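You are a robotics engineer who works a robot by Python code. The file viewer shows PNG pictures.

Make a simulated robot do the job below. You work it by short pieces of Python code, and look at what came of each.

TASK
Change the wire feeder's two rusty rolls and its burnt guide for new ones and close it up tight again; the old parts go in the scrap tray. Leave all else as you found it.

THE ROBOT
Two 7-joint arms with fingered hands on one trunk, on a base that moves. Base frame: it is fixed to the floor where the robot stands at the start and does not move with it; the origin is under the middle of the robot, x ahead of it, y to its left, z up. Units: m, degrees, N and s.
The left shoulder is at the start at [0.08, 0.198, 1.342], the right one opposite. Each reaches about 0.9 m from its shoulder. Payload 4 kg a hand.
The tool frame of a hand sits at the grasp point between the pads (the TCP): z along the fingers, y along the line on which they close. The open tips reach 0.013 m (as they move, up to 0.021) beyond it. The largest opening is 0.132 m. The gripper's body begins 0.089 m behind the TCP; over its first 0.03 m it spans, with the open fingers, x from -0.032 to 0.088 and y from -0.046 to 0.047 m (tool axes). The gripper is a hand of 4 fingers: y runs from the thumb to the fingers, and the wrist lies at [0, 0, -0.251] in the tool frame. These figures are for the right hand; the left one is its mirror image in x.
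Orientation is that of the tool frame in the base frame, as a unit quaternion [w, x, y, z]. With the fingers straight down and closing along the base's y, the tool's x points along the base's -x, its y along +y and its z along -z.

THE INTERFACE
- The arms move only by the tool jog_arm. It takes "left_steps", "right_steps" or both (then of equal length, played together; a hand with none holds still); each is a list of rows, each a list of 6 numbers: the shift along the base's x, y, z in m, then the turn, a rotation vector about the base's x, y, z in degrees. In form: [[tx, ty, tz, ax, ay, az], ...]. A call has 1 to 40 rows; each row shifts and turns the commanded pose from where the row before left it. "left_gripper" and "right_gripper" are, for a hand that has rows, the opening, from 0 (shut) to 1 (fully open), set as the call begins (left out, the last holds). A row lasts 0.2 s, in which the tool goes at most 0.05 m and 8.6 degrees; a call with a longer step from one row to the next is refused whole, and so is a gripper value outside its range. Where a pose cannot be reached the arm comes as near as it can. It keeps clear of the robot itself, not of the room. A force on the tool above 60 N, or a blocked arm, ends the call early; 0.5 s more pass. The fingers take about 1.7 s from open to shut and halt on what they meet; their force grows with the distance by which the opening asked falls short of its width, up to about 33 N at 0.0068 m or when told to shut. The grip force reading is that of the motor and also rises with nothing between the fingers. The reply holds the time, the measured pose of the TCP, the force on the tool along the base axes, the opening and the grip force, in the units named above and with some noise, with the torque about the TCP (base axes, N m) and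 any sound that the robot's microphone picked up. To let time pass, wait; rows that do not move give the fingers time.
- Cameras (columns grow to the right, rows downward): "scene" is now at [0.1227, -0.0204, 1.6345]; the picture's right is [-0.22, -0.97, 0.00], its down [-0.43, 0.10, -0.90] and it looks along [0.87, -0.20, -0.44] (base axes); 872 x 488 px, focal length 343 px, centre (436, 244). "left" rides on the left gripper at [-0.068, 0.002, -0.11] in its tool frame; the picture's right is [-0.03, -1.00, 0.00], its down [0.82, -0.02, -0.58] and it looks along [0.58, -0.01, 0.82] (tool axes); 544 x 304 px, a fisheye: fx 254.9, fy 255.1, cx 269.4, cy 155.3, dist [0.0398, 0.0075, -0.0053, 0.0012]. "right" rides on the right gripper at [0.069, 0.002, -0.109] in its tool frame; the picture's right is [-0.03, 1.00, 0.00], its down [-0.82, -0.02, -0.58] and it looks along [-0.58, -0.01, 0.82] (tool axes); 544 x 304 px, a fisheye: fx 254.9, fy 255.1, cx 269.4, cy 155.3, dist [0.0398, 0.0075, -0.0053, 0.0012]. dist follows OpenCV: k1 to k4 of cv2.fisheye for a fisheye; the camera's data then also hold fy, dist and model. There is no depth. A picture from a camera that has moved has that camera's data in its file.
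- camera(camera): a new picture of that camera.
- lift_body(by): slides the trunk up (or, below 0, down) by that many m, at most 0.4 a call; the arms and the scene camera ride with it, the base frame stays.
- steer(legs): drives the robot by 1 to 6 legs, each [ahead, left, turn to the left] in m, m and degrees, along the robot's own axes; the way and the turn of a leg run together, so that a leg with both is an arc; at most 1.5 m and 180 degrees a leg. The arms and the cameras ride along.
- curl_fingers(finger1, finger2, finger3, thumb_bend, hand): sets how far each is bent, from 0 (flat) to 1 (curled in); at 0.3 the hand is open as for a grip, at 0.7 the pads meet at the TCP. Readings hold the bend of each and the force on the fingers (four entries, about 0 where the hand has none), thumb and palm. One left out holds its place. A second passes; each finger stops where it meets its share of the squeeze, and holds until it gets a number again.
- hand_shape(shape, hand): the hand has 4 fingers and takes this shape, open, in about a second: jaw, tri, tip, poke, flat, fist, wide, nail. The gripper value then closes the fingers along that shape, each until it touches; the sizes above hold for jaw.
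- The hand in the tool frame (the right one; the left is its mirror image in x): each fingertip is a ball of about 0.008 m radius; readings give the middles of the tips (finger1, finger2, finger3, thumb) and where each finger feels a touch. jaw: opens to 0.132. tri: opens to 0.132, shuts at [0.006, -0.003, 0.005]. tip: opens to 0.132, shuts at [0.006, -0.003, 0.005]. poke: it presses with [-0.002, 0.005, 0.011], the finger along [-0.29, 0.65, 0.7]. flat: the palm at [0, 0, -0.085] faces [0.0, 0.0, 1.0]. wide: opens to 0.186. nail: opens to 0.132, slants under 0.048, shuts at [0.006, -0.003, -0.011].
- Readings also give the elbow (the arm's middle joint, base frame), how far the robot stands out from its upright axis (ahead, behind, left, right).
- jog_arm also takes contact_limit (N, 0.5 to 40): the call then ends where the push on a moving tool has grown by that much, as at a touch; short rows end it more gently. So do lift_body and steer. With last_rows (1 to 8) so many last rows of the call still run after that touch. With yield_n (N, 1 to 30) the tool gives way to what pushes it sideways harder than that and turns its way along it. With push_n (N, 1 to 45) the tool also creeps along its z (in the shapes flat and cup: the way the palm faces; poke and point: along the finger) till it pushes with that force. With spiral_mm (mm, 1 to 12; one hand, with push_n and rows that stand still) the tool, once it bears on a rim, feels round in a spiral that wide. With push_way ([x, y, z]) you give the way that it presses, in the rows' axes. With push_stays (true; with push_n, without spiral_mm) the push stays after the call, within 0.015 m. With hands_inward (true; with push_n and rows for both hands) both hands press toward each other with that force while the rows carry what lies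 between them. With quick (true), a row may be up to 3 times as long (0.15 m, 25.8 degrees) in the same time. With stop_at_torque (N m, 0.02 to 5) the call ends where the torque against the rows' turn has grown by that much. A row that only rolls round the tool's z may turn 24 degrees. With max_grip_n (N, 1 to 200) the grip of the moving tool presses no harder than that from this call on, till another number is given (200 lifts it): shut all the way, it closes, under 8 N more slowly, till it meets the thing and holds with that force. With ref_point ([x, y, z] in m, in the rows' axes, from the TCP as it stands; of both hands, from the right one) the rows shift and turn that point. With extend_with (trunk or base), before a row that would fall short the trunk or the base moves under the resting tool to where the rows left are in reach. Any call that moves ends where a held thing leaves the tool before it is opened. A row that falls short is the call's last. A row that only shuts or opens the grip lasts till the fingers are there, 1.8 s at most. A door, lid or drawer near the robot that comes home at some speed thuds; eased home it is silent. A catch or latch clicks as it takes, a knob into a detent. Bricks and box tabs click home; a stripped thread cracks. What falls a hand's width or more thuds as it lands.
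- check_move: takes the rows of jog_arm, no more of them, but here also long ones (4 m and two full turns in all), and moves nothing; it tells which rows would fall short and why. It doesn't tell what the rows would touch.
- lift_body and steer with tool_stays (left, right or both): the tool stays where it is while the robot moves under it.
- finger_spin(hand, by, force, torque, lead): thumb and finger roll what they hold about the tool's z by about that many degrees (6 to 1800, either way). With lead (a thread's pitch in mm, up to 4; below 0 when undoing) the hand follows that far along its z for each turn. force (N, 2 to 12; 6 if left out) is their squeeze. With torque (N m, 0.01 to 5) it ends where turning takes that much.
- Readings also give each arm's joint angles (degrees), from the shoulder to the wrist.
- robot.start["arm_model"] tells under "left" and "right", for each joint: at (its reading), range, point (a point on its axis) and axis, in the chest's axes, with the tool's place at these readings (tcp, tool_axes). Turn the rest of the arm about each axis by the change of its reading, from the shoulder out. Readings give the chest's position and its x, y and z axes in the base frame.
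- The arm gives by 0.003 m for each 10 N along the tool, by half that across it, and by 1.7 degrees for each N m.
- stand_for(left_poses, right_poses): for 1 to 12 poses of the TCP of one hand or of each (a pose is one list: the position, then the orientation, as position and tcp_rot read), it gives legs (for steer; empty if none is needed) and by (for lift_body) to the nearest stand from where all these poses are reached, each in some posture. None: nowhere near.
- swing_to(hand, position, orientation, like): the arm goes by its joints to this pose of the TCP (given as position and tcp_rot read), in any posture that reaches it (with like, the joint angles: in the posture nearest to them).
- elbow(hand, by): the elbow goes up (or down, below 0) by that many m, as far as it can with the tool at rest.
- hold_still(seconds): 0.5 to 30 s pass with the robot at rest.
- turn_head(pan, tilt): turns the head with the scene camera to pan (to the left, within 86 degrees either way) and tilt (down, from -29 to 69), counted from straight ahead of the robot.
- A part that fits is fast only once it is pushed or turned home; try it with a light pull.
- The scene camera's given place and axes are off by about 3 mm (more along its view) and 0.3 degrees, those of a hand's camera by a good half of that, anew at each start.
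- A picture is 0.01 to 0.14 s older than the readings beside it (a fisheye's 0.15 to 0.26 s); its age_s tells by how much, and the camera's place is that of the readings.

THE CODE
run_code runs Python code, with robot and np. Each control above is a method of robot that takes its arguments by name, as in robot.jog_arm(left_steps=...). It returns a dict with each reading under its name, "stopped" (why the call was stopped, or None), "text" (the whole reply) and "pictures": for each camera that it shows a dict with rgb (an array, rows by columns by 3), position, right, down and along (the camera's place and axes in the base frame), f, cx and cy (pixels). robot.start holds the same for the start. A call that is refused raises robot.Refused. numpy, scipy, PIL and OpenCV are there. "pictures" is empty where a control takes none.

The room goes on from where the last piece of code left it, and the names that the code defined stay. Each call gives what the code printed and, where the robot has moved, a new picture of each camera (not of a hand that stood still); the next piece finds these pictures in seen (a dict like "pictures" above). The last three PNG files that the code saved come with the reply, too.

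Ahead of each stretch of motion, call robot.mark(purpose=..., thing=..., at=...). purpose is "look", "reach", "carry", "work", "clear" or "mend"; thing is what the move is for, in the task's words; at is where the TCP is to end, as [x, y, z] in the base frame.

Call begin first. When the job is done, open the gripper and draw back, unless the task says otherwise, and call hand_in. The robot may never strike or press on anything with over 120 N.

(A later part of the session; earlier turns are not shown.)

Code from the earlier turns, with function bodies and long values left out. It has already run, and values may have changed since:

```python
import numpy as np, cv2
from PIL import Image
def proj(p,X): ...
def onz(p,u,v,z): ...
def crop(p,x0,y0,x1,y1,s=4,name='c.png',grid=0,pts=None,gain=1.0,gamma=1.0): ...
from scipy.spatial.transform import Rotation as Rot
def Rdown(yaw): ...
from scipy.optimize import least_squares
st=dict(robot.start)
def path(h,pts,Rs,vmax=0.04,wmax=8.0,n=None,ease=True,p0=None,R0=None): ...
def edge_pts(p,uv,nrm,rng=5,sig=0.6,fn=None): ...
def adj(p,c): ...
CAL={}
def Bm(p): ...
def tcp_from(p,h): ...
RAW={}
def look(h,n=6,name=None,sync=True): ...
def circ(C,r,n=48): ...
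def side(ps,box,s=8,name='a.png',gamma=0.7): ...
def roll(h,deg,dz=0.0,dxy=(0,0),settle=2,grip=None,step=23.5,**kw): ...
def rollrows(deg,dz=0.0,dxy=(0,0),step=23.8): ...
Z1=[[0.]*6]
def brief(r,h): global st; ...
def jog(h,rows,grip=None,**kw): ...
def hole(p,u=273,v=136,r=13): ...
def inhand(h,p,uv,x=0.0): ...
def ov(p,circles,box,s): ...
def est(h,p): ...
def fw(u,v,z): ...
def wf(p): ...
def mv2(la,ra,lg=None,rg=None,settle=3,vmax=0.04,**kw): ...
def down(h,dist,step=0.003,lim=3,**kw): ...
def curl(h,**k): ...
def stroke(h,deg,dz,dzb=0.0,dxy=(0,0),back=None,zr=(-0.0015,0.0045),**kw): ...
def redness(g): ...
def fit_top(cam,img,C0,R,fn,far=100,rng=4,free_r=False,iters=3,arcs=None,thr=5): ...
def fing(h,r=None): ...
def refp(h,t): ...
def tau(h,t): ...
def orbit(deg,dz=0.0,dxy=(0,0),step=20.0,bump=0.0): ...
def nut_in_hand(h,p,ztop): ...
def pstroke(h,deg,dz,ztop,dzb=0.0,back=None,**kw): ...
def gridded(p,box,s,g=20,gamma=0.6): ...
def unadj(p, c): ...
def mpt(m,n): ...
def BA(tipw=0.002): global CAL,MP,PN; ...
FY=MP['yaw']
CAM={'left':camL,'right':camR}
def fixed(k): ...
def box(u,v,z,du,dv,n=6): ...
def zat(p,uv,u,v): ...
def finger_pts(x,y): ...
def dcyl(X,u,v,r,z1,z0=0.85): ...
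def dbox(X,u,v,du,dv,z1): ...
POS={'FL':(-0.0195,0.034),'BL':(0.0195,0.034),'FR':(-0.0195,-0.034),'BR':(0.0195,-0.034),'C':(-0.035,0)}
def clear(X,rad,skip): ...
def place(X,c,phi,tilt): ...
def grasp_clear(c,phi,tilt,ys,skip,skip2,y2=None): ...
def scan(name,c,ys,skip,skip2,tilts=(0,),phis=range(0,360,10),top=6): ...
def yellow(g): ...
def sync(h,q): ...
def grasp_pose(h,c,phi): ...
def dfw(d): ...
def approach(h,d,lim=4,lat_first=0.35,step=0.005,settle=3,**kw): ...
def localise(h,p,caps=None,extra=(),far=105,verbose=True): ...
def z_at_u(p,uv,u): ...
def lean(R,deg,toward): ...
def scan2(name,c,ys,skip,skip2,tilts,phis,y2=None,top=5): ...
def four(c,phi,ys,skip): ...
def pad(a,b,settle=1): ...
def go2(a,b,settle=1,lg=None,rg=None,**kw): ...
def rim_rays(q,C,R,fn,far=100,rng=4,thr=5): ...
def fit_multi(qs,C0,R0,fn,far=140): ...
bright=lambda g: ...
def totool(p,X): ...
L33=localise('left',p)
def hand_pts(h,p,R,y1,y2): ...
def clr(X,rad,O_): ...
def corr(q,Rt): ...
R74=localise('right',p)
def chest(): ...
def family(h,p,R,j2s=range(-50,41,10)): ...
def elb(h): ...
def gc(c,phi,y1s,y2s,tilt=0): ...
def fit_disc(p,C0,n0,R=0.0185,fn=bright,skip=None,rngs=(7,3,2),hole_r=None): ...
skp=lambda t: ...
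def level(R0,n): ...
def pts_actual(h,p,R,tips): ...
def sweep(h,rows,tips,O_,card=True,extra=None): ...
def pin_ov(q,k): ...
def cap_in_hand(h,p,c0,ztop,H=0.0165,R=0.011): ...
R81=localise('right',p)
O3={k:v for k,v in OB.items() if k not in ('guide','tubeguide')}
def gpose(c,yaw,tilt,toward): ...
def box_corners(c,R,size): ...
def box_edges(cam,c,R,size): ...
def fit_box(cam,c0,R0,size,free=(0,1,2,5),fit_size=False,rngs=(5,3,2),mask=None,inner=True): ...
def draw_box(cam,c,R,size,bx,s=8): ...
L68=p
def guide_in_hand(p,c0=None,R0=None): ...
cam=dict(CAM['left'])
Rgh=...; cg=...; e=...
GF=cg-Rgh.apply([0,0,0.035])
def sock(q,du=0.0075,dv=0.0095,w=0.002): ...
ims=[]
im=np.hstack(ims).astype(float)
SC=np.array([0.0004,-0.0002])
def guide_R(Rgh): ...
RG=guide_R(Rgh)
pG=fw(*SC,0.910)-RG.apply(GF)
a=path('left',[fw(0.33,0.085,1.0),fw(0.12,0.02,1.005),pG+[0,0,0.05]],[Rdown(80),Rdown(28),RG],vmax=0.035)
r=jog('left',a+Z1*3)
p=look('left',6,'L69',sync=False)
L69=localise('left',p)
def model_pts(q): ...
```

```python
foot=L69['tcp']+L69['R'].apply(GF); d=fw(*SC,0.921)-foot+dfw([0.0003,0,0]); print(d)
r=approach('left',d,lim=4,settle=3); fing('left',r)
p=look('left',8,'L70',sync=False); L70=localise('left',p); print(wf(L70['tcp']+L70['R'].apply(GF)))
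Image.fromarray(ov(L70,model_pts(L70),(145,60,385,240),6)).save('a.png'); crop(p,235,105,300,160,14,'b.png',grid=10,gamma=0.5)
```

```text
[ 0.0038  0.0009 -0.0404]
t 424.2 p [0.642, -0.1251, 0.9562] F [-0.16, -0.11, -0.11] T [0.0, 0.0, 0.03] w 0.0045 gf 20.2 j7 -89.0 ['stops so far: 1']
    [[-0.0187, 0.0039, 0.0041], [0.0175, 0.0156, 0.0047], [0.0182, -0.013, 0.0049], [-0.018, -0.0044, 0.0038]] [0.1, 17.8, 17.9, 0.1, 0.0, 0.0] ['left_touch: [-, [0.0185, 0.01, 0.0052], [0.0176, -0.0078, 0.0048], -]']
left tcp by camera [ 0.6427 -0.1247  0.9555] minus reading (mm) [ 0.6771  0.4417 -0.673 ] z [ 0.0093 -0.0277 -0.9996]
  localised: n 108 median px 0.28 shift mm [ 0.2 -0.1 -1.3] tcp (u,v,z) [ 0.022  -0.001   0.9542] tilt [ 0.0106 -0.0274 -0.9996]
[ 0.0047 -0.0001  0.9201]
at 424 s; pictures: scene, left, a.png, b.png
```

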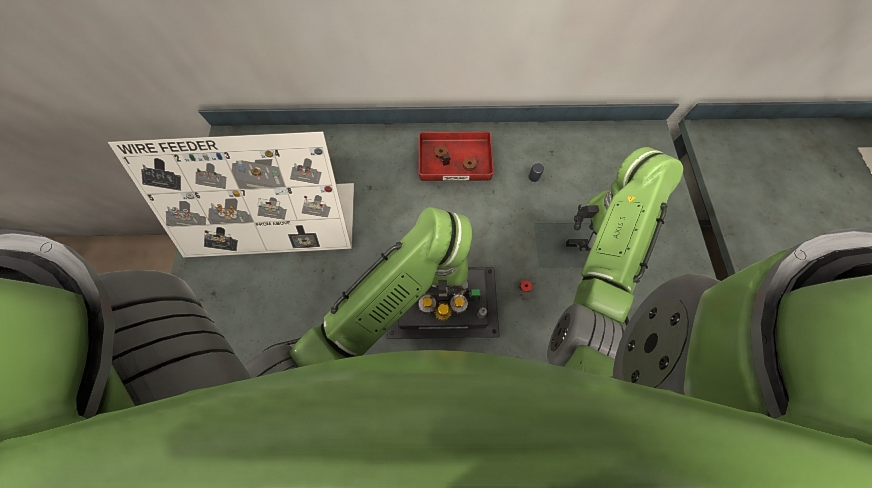

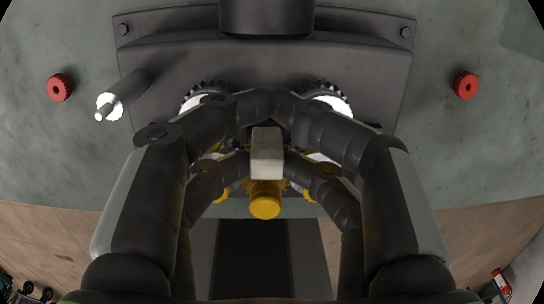

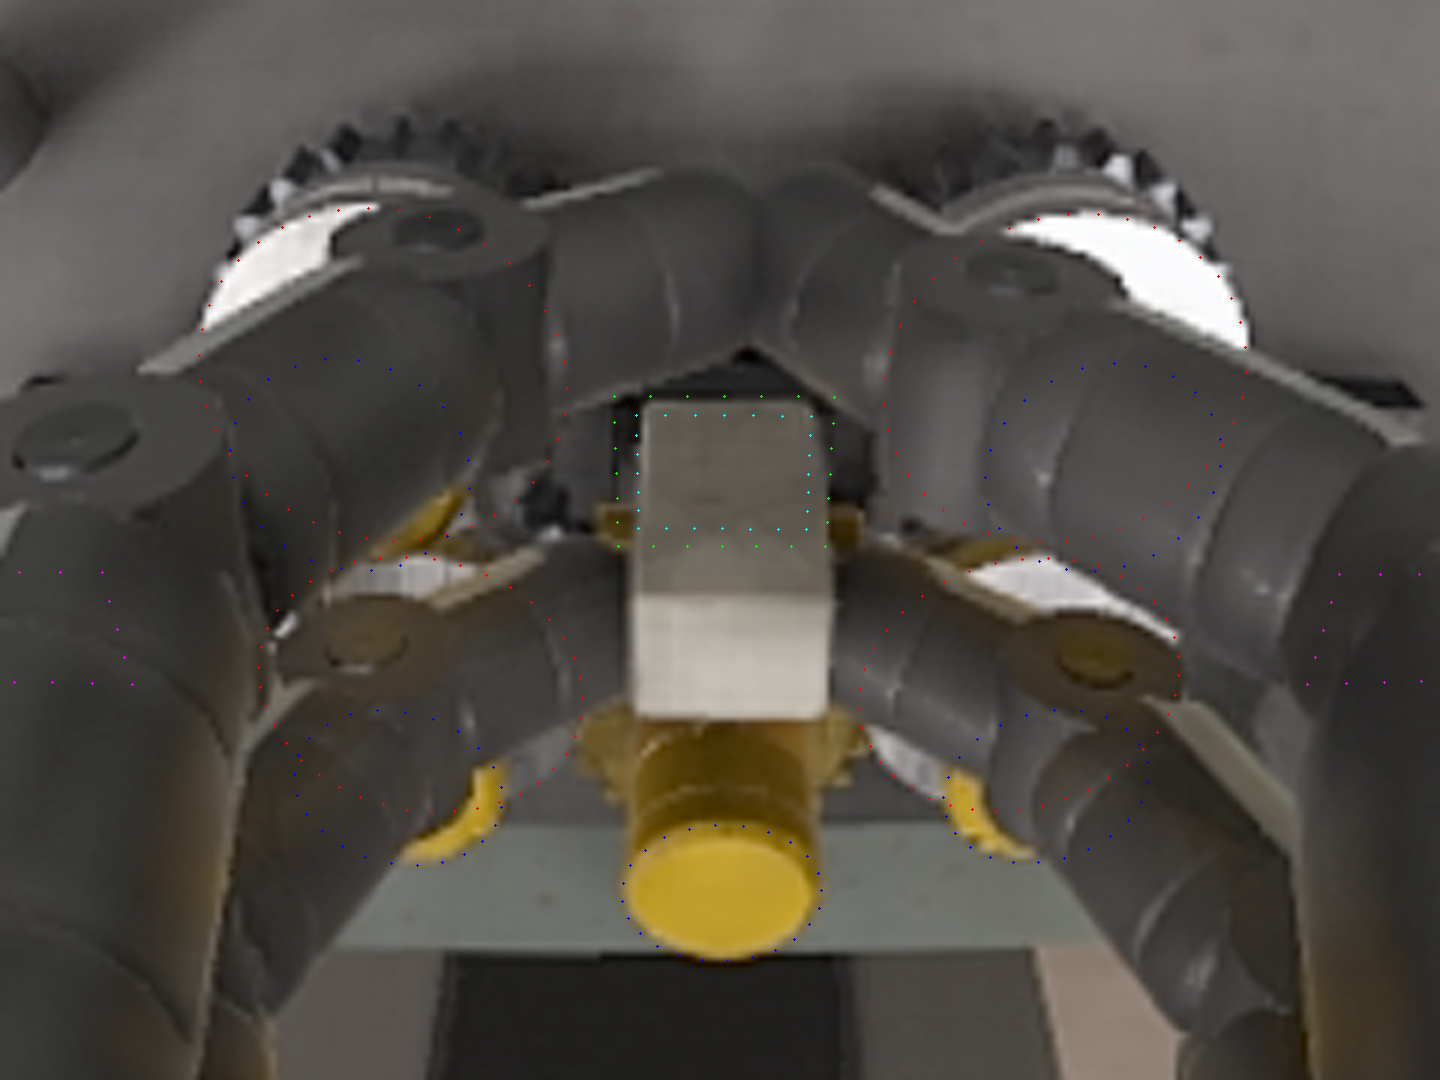

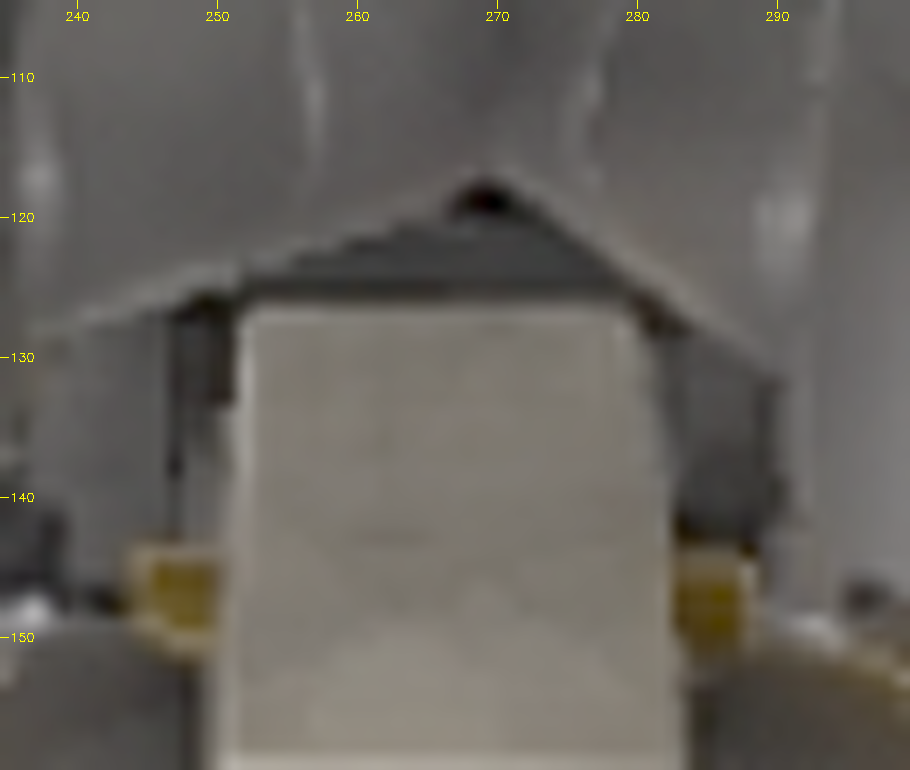

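```python
foot=L70['tcp']+L70['R'].apply(GF); d=fw(*SC,0.9182)-foot; print(d)
r=jog('left',[list(map(float,np.r_[d*[0.6,0.6,0.3],0,0,0])),list(map(float,np.r_[d*[0.4,0.4,0.7],0,0,0]))]+Z1*3,contact_limit=4); fing('left',r)
p=look('left',10,'L71',sync=False); L71=localise('left',p); print(wf(L71['tcp']+L71['R'].apply(GF)))
def zoomsock(q,name):
    q2=dict(q); q2['rgb']=np.clip((q['rgb'].astype(float)-5)*2.4,0,255).astype(np.uint8)
    Image.fromarray(np.hstack([ov(q2,[],(238,110,295,155),12),ov(q2,model_pts(q)[-2:],(238,110,295,155),12)])).save(name)
zoomsock(L71,'b.png')
```

```text
[-0.0042 -0.0009 -0.0019]
t 425.4 p [0.639, -0.1256, 0.9537] F [-0.09, 0.13, -0.09] T [-0.01, -0.01, 0.02] w 0.0045 gf 20.8 j7 -88.1 ['stops so far: 1']
    [[-0.0187, 0.0039, 0.0041], [0.0175, 0.0156, 0.0047], [0.0182, -0.013, 0.0049], [-0.018, -0.0044, 0.0038]] [0.0, 17.9, 17.9, 0.1, 0.0, 0.0] ['left_touch: [-, [0.0183, 0.0097, 0.0051], [0.017, -0.0082, 0.0048], -]']
left tcp by camera [ 0.6391 -0.1265  0.9535] minus reading (mm) [ 0.1024 -0.9342 -0.1516] z [ 0.0106 -0.0281 -0.9995]
  localised: n 81 median px 0.35 shift mm [ 0.8  0.8 -0.7] tcp (u,v,z) [ 0.0189 -0.0015  0.9528] tilt [ 0.0116 -0.0277 -0.9996]
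[ 0.0016 -0.0006  0.9187]
at 425 s; pictures: scene, left, b.png
```

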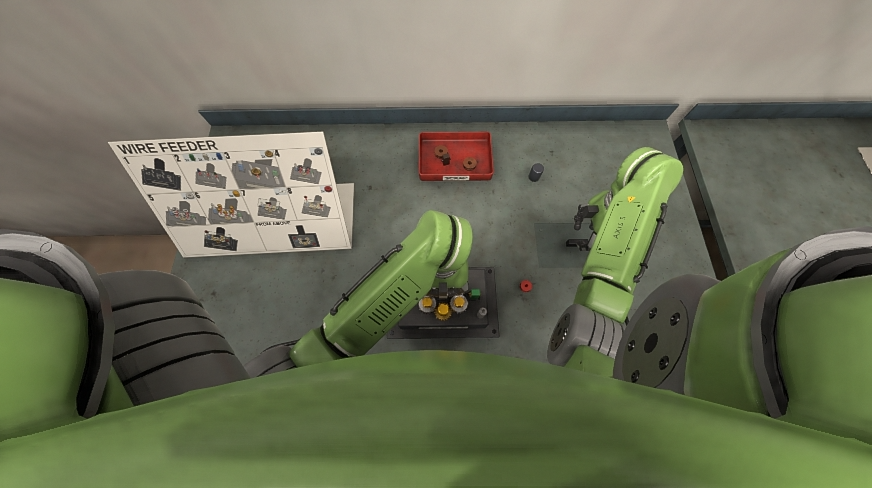

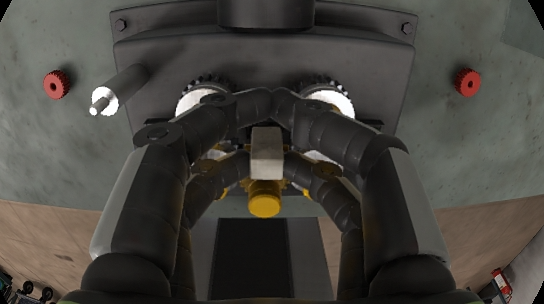

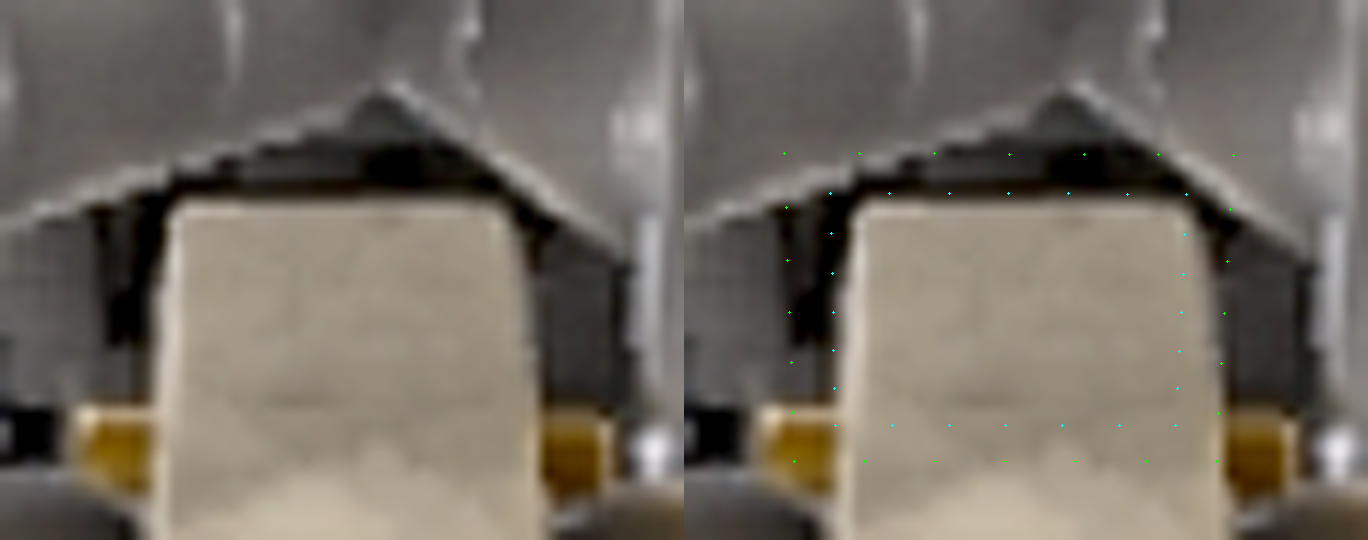

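```python
d=dfw([-0.0014,0.0005,0])
r=jog('left',[list(map(float,np.r_[d,0,0,0]))]+Z1+[[0,0,-0.0012,0,0,0]]*9,contact_limit=3.5); fing('left',r)
p=look('left',10,'L72',sync=False); L72=localise('left',p); print(wf(L72['tcp']+L72['R'].apply(GF)))
zoomsock(L72,'b.png'); guide_in_hand(p,cg,Rgh);
```

```text
t 427.3 p [0.6342, -0.1241, 0.9527] F [0.5, 0.0, 0.5] T [-0.04, 0.03, 0.05] w 0.0045 gf 19.9 j7 -87.7 ['stops so far: 1', "stopped in row 7 (left hand): the force on the tool changed by as much as was asked; the commanded pose now lies on the row's line, as far along as the tool got"]
    [[-0.0187, 0.0039, 0.0041], [0.0175, 0.0156, 0.0047], [0.0182, -0.013, 0.0049], [-0.018, -0.0044, 0.0038]] [0.0, 19.3, 19.7, 0.0, 0.0, 0.1] ['left_touch: [-, [0.0185, 0.0101, 0.0046], [0.0181, -0.0076, 0.0055], -]']
left tcp by camera [ 0.6371 -0.1241  0.9503] minus reading (mm) [ 2.8886 -0.0267 -2.3849] z [ 0.0094 -0.0272 -0.9996]
  localised: n 75 median px 0.42 shift mm [ 0.1 -1.1  0.4] tcp (u,v,z) [ 0.0163 -0.0004  0.9507] tilt [ 0.0093 -0.0279 -0.9996]
[-0.001   0.0004  0.9166]
top [ 0.0072  0.0007 -0.0011] down [0.2839 0.0197 0.9587] long [ 0.009   0.9997 -0.0232] foot [0.017  0.0014 0.032 ] 0.09 50
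at 427 s; pictures: scene, b.png
```

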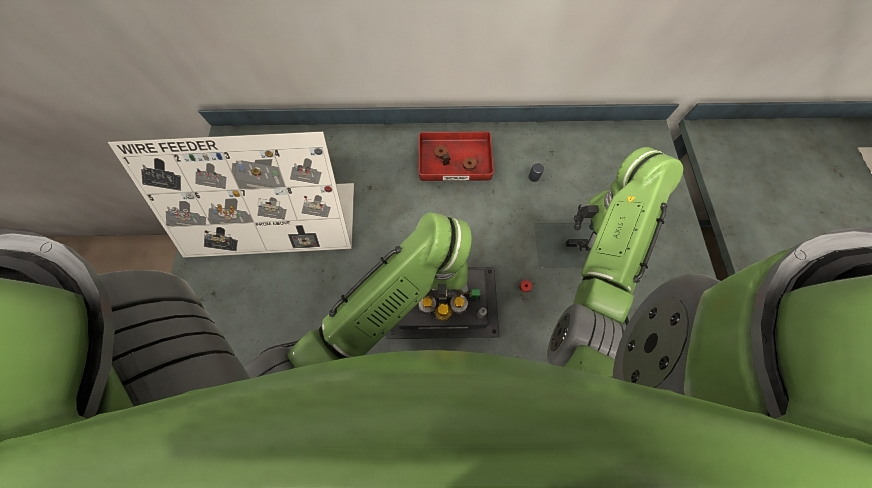

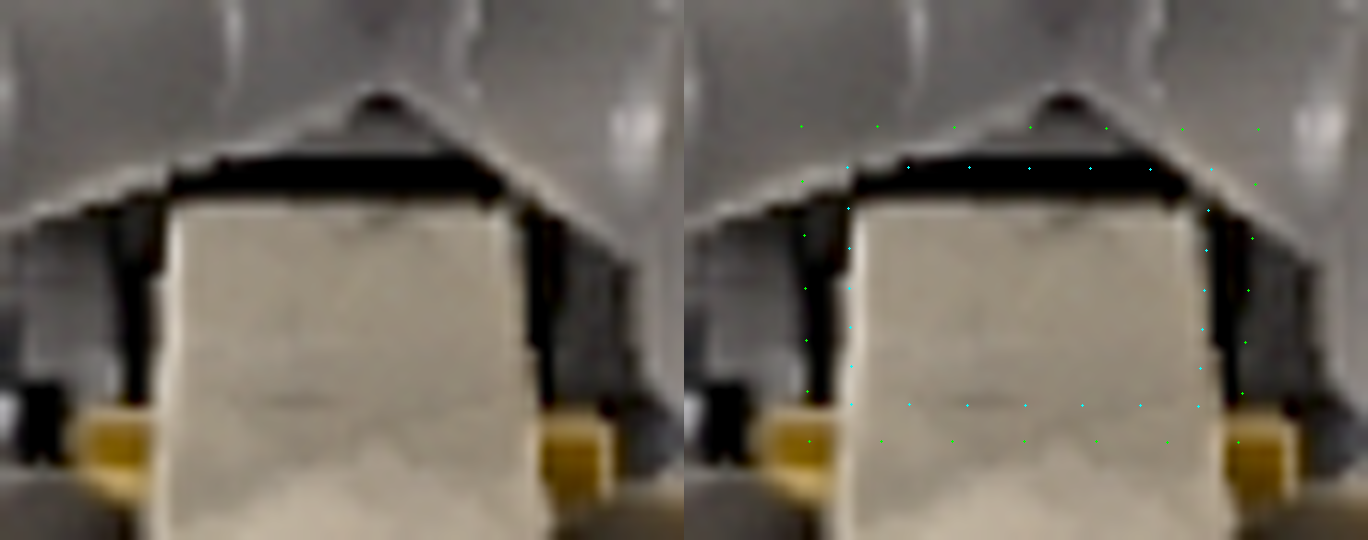

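```python
d=dfw([0.0018,-0.0002,0.0004])
r=jog('left',[list(map(float,np.r_[d*[0.5,0.5,1],0,0,0])),list(map(float,np.r_[d*[0.5,0.5,0],0,0,0]))]+Z1*3); fing('left',r)
p=look('left',12,'L73',sync=False); L73=localise('left',p); print(wf(L73['tcp']+L73['R'].apply(GF)))
zoomsock(L73,'b.png')
for q in (L71,L72,L73): print(np.round(q['rgb'][116:130,262:272].astype(float).mean((1,2))))
```

```text
t 428.4 p [0.6377, -0.1266, 0.9507] F [-0.3, 0.34, 0.7] T [0.02, 0.02, 0.0] w 0.0045 gf 19.8 j7 -87.7 ['stops so far: 1']
    [[-0.0187, 0.0039, 0.0041], [0.0175, 0.0156, 0.0047], [0.0182, -0.013, 0.0049], [-0.018, -0.0044, 0.0038]] [0.0, 19.6, 19.4, 0.0, 0.1, 0.1] ['left_touch: [-, [0.0182, 0.0093, 0.0047], [0.0176, -0.0083, 0.0053], -]']
left tcp by camera [ 0.6374 -0.1264  0.9513] minus reading (mm) [-0.3428  0.2114  0.6036] z [ 0.0083 -0.0281 -0.9996]
  localised: n 77 median px 0.35 shift mm [ 0.4  0.9 -0.7] tcp (u,v,z) [ 0.0168 -0.0008  0.9506] tilt [ 0.009  -0.0275 -0.9996]
[-0.0005  0.      0.9165]
[32. 35. 28. 28. 27. 20. 10. 10.  9.  7. 20. 50. 51. 52.]
[33. 35. 26. 28. 29. 27. 24.  3.  1.  1. 13. 39. 44. 45.]
[32. 34. 27. 27. 25. 23. 25. 26.  8.  1.  1.  6. 39. 40.]
at 428 s; pictures: scene, b.png
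```

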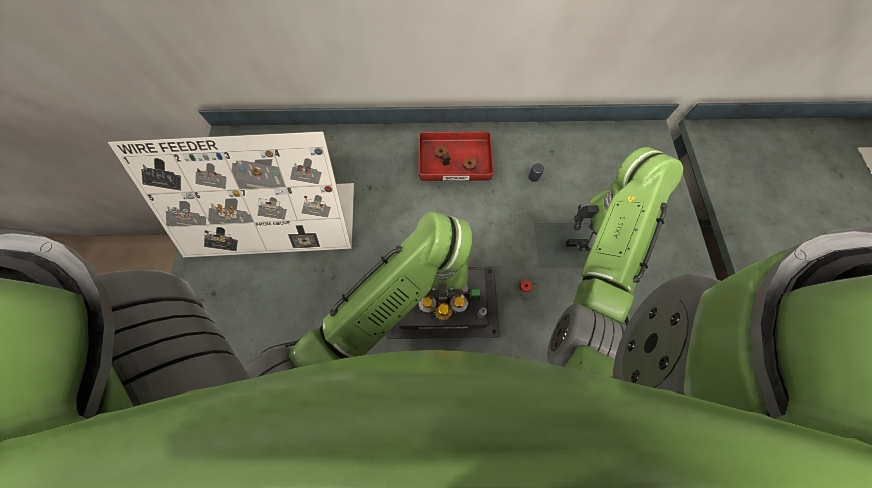

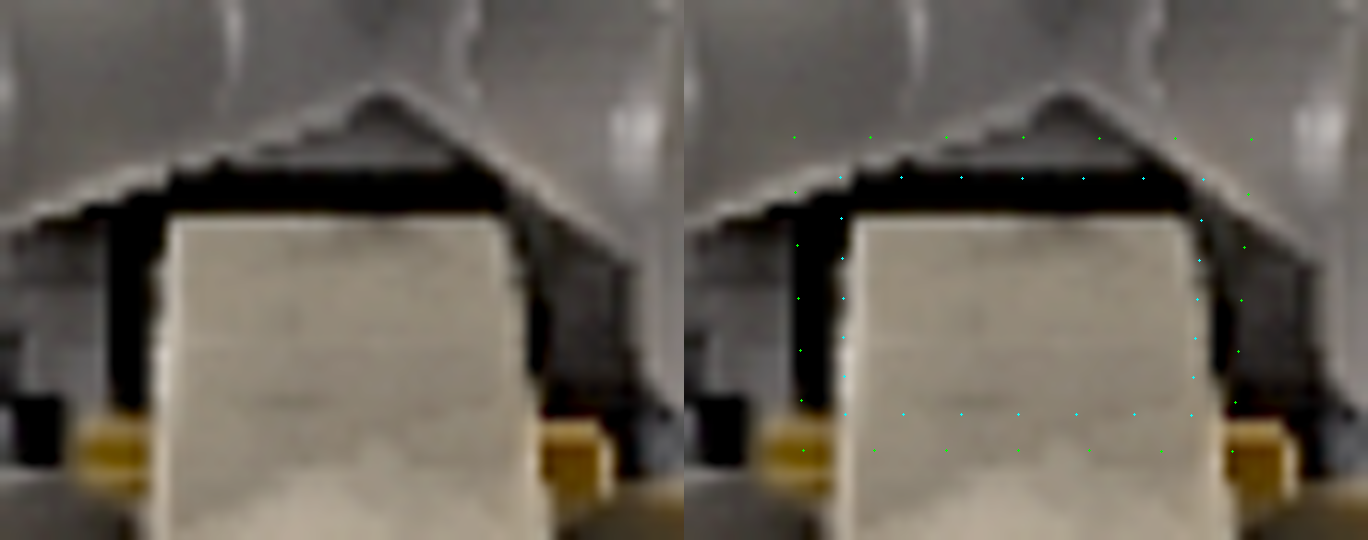

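```python
r=jog('left',[[0,0,0.0018,0,0,0]]+Z1+[list(map(float,np.r_[dfw([0.0016,0,0]),0,0,0]))]+Z1*3); fing('left',r)
p=look('left',12,'L74',sync=False); L74=localise('left',p); print(wf(L74['tcp']+L74['R'].apply(GF)))
zoomsock(L74,'b.png')
for q in (L73,L74): print(np.round(q['rgb'][116:130,262:272].astype(float).mean((1,2))))
```

```text
t 429.7 p [0.6373, -0.1242, 0.9525] F [-0.29, 0.34, -0.11] T [0.0, -0.02, -0.02] w 0.0045 gf 20.2 j7 -88.2 ['stops so far: 1']
    [[-0.0187, 0.0039, 0.0041], [0.0175, 0.0156, 0.0047], [0.0182, -0.013, 0.0049], [-0.018, -0.0044, 0.0038]] [0.1, 19.4, 19.4, 0.1, 0.0, 0.0] ['left_touch: [-, [0.018, 0.0102, 0.0058], [0.019, -0.0084, 0.005], -]']
left tcp by camera [ 0.6387 -0.1234  0.9529] minus reading (mm) [1.3903 0.7667 0.3991] z [ 0.0097 -0.0277 -0.9996]
  localised: n 92 median px 0.28 shift mm [ 0.6 -1.  -1.2] tcp (u,v,z) [ 0.0185 -0.0001  0.9517] tilt [ 0.0109 -0.0279 -0.9996]
[0.0012 0.0008 0.9175]
[32. 34. 27. 27. 25. 23. 25. 26.  8.  1.  1.  6. 39. 40.]
[30. 32. 26. 25. 22. 16. 15.  4.  4.  2. 16. 46. 48. 50.]
at 430 s; pictures: scene, b.png
```

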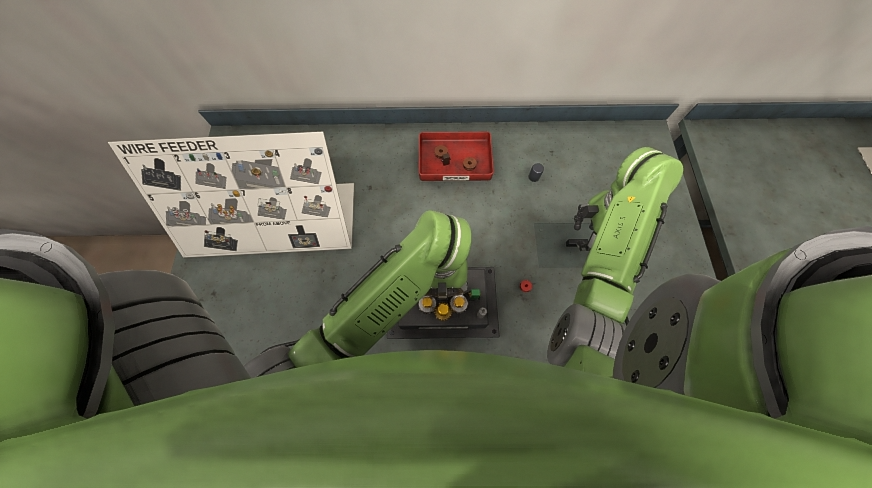

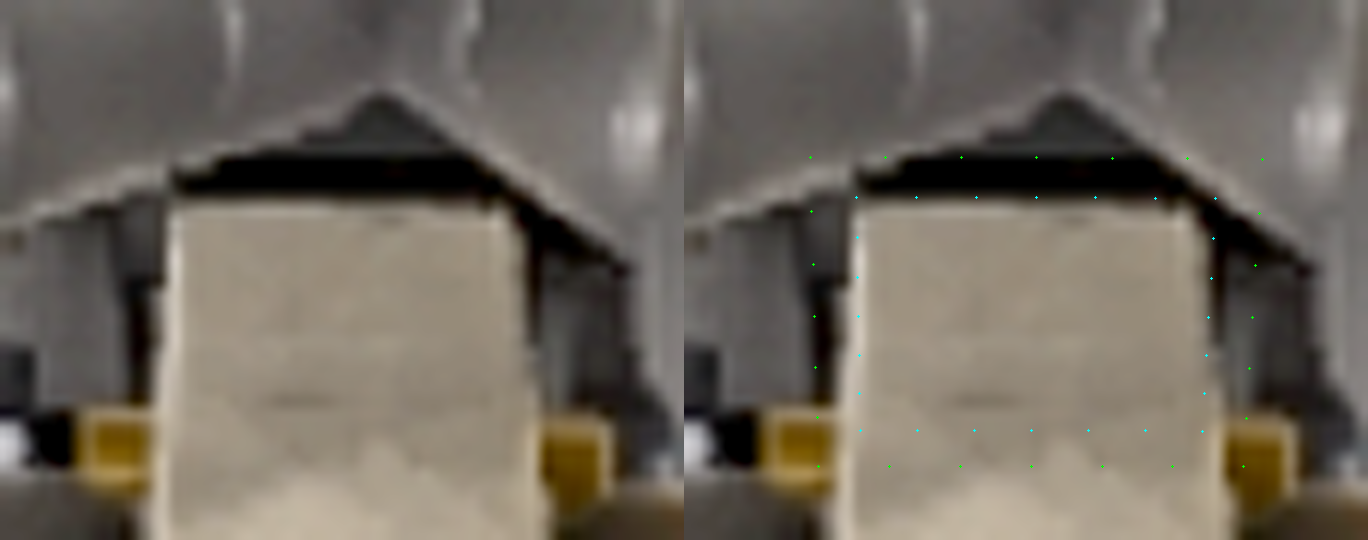

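```python
def localise2(h,p,arcs,verbose=True):
    """arcs: (centre, radius, a0, a1 [deg in the feeder frame], kind)"""
    x=np.zeros(6+2)
    for rng in (4,2.5,2):
        q=adj(p,x[:6]); X=[];E=[];Nn=[];K=[]
        for C,r_,a0,a1,kind in arcs:
            an=np.radians(FY+np.arange(a0,a1+.1,2.5)); D=np.c_[np.cos(an),np.sin(an),0*an]; Xs=C+r_*D
            uv=proj(q,Xs); n=proj(q,Xs+1e-4*D)-uv; n/=np.linalg.norm(n,axis=1)[:,None]
            e,s=edge_pts(p,uv,n,rng,fn=(lambda g:-g.sum(-1)/3) if kind else (lambda g:-(g[...,0]-g[...,2])))
            ok=(s>10)&(np.linalg.norm(e-uv,axis=1)<rng-0.55); X+=list(Xs[ok]);E+=list(e[ok]);Nn+=list(n[ok]);K+=[kind]*ok.sum()
        X,E,Nn,K=map(np.array,(X,E,Nn,K))
        def res(x):
            q=adj(p,x[:6]); r=(((proj(q,X)-E)*Nn).sum(1)+x[6:][K])/0.35
            return np.r_[x[:3]/0.0012,x[3:6]/np.radians(0.15),x[6:]/0.3,np.sign(r)*np.sqrt(np.log1p(r*r))*0.4]
        s=least_squares(res,x,x_scale=[0.001]*6+[.3,.3]); x=s.x
    q=adj(p,x[:6]); Rw=Bm(q)@Bm(CAM[h]).T; q['R']=Rot.from_matrix(Rw); q['tcp']=q['position']-Rw@CAM[h]['position']; q['E']=E
    if verbose: print('  n',len(X),'bias px',x[6:],'med %.2f'%np.median(abs(((proj(q,X)-E)*Nn).sum(1)+x[6:][K])),'tcp',wf(q['tcp']))
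    return q
ARC=[(fw(*POS['C'],0.9468),0.0108,80,280,0),(fw(*POS['FL'],0.9468),0.0108,185,270,0),(fw(*POS['FR'],0.9468),0.0108,90,170,0),
     (fw(*POS['BL'],0.9306),0.0185,22,72,1),(fw(*POS['BR'],0.9306),0.0185,-75,12,1)]
for k in ('L70','L71','L72','L73','L74'):
    raw=RAW[k][1]; p0=adj(raw,CAL['left']); p0['tcp'],p0['R']=tcp_from(raw,'left')
    q=localise2('left',p0,ARC); print(k,'foot',wf(q['tcp']+q['R'].apply(GF)),'edge ray at rim level',wf(onz(q,266.25,126.4,0.916)))
Image.fromarray(ov(q,[(q['E'],(255,0,0))],(165,80,365,230),6)).save('a.png')
```

```text
n 204 bias px [-0.3817  0.1035] med 0.22 tcp [ 0.022  -0.0009  0.9544]
L70 foot [ 0.0047 -0.      0.9203] edge ray at rim level [ 0.0094 -0.0007  0.916 ]
  n 189 bias px [-0.1039  0.2239] med 0.23 tcp [ 0.0182 -0.0015  0.9528]
L71 foot [ 0.0009 -0.0006  0.9187] edge ray at rim level [ 0.0065 -0.0013  0.916 ]
  n 177 bias px [-0.1172  0.2889] med 0.29 tcp [ 0.0157 -0.0004  0.9511]
L72 foot [-0.0017  0.0004  0.917 ] edge ray at rim level [ 0.0049 -0.0002  0.916 ]
  n 184 bias px [0.0197 0.215 ] med 0.21 tcp [ 0.0163 -0.0007  0.951 ]
L73 foot [-0.001   0.0002  0.9169] edge ray at rim level [ 0.0056 -0.0004  0.916 ]
  n 194 bias px [-0.2007  0.1652] med 0.24 tcp [0.0182 0.     0.9517]
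L74 foot [0.0009 0.0009 0.9176] edge ray at rim level [0.0071 0.0003 0.916 ]
at 430 s; pictures: a.png
```

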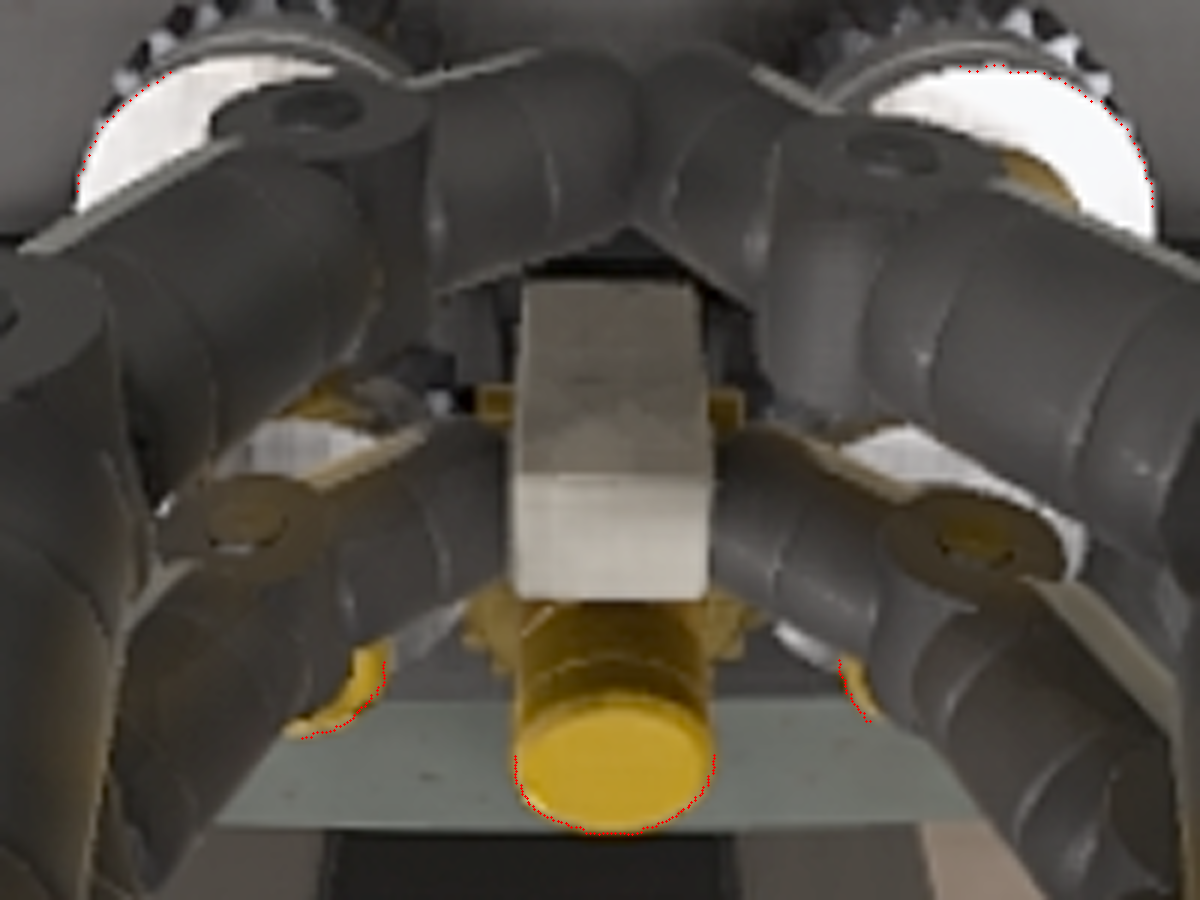

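```python
def loc2(k,n=10):
    p=look('left',n,k,sync=False); q=localise2('left',p,ARC); print(k,'foot',wf(q['tcp']+q['R'].apply(GF)),'edge ray',wf(onz(q,266.25,126.4,0.916))); return q
d=dfw([0,-0.0003,-0.0008])
r=jog('left',[list(map(float,np.r_[d,0,0,0]))]+[[0,0,-0.0012,0,0,0]]*8,contact_limit=3.5); fing('left',r)
L75=loc2('L75'); zoomsock(L75,'b.png')
```

```text
t 432.3 p [0.6395, -0.1247, 0.9439] F [-1.8, -0.3, 0.6] T [-0.02, 0.04, 0.04] w 0.0045 gf 20.2 j7 -87.2 ['stops so far: 1', "stopped in row 9 (left hand): the force on the tool changed by as much as was asked; the commanded pose now lies on the row's line, as far along as the tool got"]
    [[-0.0187, 0.0039, 0.0041], [0.0184, 0.0141, 0.0045], [0.0182, -0.013, 0.0049], [-0.018, -0.0044, 0.0038]] [0.1, 19.3, 19.8, 0.0, 0.0, 0.1] ['left_touch: [-, [0.018, 0.01, 0.0054], [0.0183, -0.0086, 0.0054], -]']
left tcp by camera [ 0.6399 -0.1253  0.9442] minus reading (mm) [ 0.3952 -0.5905  0.3011] z [ 0.0069 -0.0287 -0.9996]
  n 205 bias px [-0.2669 -0.0703] med 0.24 tcp [ 0.0183 -0.0007  0.9428]
L75 foot [0.0009 0.0001 0.9088] edge ray [ 0.0119 -0.0003  0.916 ]
at 432 s; pictures: scene, left, b.png
```

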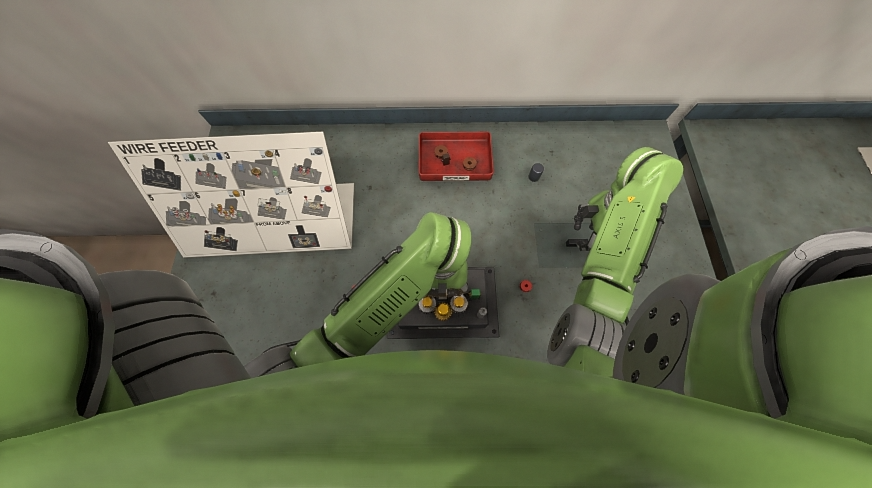

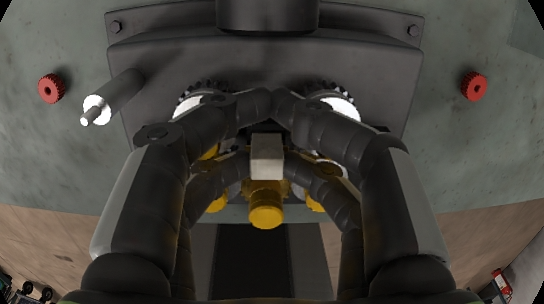

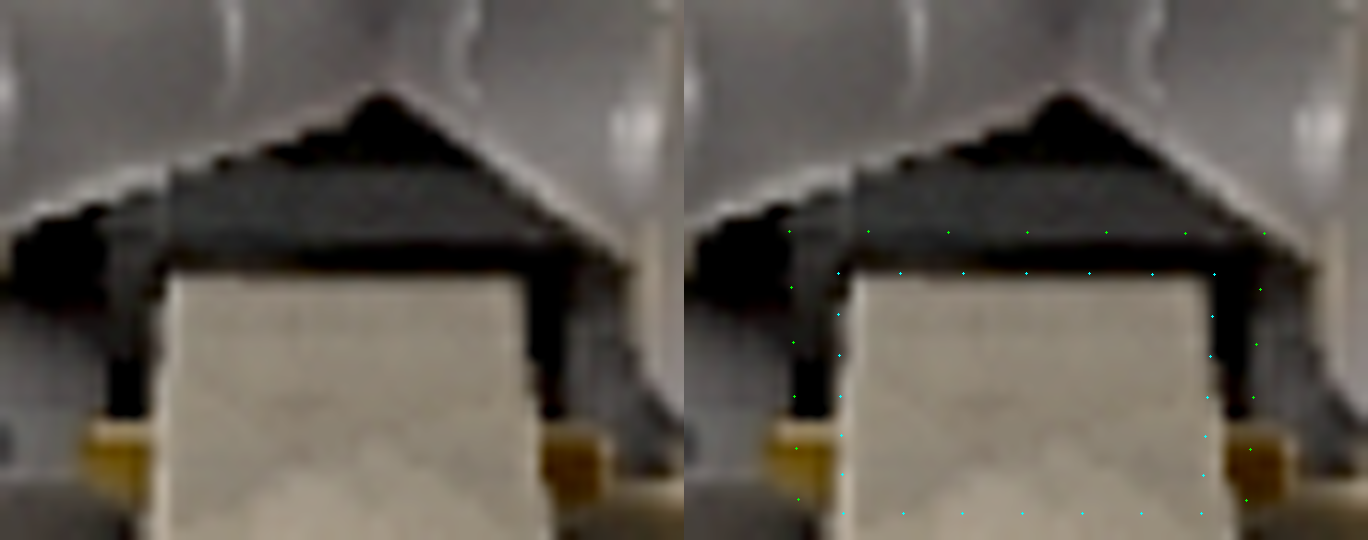

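```python
robot.mark(purpose='work',thing='new guide',at=list(map(float,pG)))
d=dfw([-0.0006,0,-0.001])
r=jog('left',[list(map(float,np.r_[d,0,0,0]))]+[[0,0,-0.0012,0,0,0]]*6+Z1*2,contact_limit=15); fing('left',r)
L76=loc2('L76',6); crop(L76,205,100,335,230,7,'a.png',gamma=0.6)
```

```text
t 434.4 p [0.6387, -0.126, 0.9431] F [-0.9, 1.2, 2.9] T [0.03, 0.03, -0.03] w 0.0049 gf 20.3 j7 -87.2 ['stops so far: 1', "stopped in row 8 (left hand): the force on the tool changed by as much as was asked; the commanded pose now lies on the row's line, as far along as the tool got"]
    [[-0.0187, 0.0039, 0.0041], [0.0177, 0.0151, 0.0052], [0.0182, -0.013, 0.0049], [-0.018, -0.0044, 0.0038]] [0.1, 21.0, 20.2, 0.0, 0.0, 0.0] ['left_touch: [-, [0.0184, 0.0095, 0.0038], [0.0187, -0.0077, 0.0036], -]']
left tcp by camera [ 0.6383 -0.1267  0.9424] minus reading (mm) [-0.4268 -0.6824 -0.6617] z [ 0.0059 -0.0326 -0.9995]
  n 205 bias px [-0.3542 -0.0633] med 0.25 tcp [ 0.018  -0.0015  0.9422]
L76 foot [ 0.0006 -0.0008  0.9082] edge ray [ 0.012  -0.0011  0.916 ]
at 434 s; pictures: scene, a.png
```

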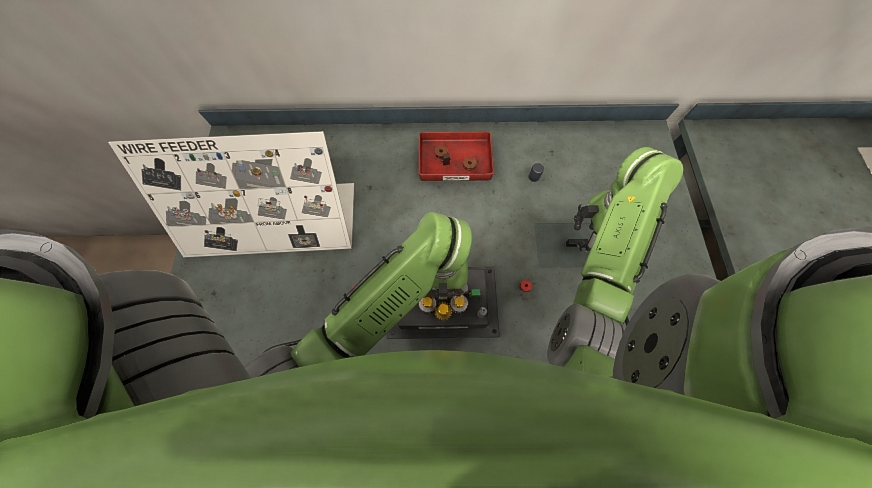

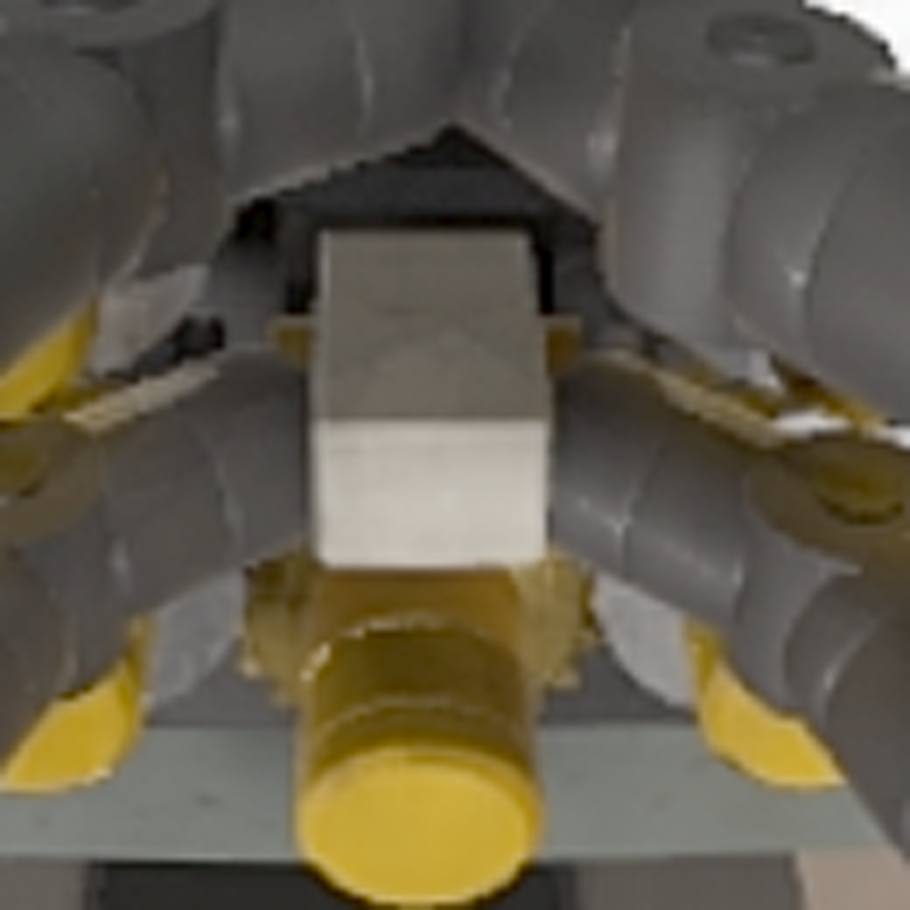

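```python
robot.mark(purpose='clear',thing='new guide',at=list(map(float,pG+[0,0,0.04])))
r=jog('left',[list(map(float,np.r_[dfw([0,0.0005,0.003]),0,0,0]))]+Z1); fing('left',r)
r=curl('left',finger2=0.625,finger3=0.63)
L77=loc2('L77',6); crop(L77,205,100,335,230,7,'a.png',gamma=0.6)
```

```text
t 434.9 p [0.6393, -0.1256, 0.9458] F [-0.7, 0.0, -0.7] T [0.01, 0.0, 0.01] w 0.0048 gf 19.6 j7 -87.5 ['stops so far: 1']
    [[-0.0187, 0.0039, 0.0041], [0.0177, 0.0151, 0.0052], [0.0182, -0.013, 0.0049], [-0.018, -0.0044, 0.0038]] [0.1, 20.2, 19.4, 0.0, 0.0, 0.0] ['left_touch: [-, [0.0178, 0.0098, 0.0052], [0.0178, -0.0079, 0.0039], -]']
t 435.9 p [0.6396, -0.127, 0.9453] F [-0.21, 0.13, 0.0] T [-0.02, 0.0, 0.0] w 0.0 gf 0.0 j7 -87.5 ['stops so far: 1']
    [[-0.0187, 0.0039, 0.0041], [0.0179, 0.0221, 0.0046], [0.0178, -0.0199, 0.005], [-0.018, -0.0044, 0.0038]] [0.72, 0.62, 0.63, 0.71] [0.0, 0.0, 0.0, 0.1, 0.0, 0.0] []
left tcp by camera [ 0.6401 -0.1264  0.9446] minus reading (mm) [ 0.5411  0.6244 -0.6966] z [ 0.0074 -0.0307 -0.9995]
  n 205 bias px [-0.2908 -0.0856] med 0.29 tcp [ 0.0189 -0.0023  0.9448]
L77 foot [ 0.0014 -0.0015  0.9107] edge ray [ 0.0114 -0.0019  0.916 ]
at 436 s; pictures: scene, left, a.png
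```

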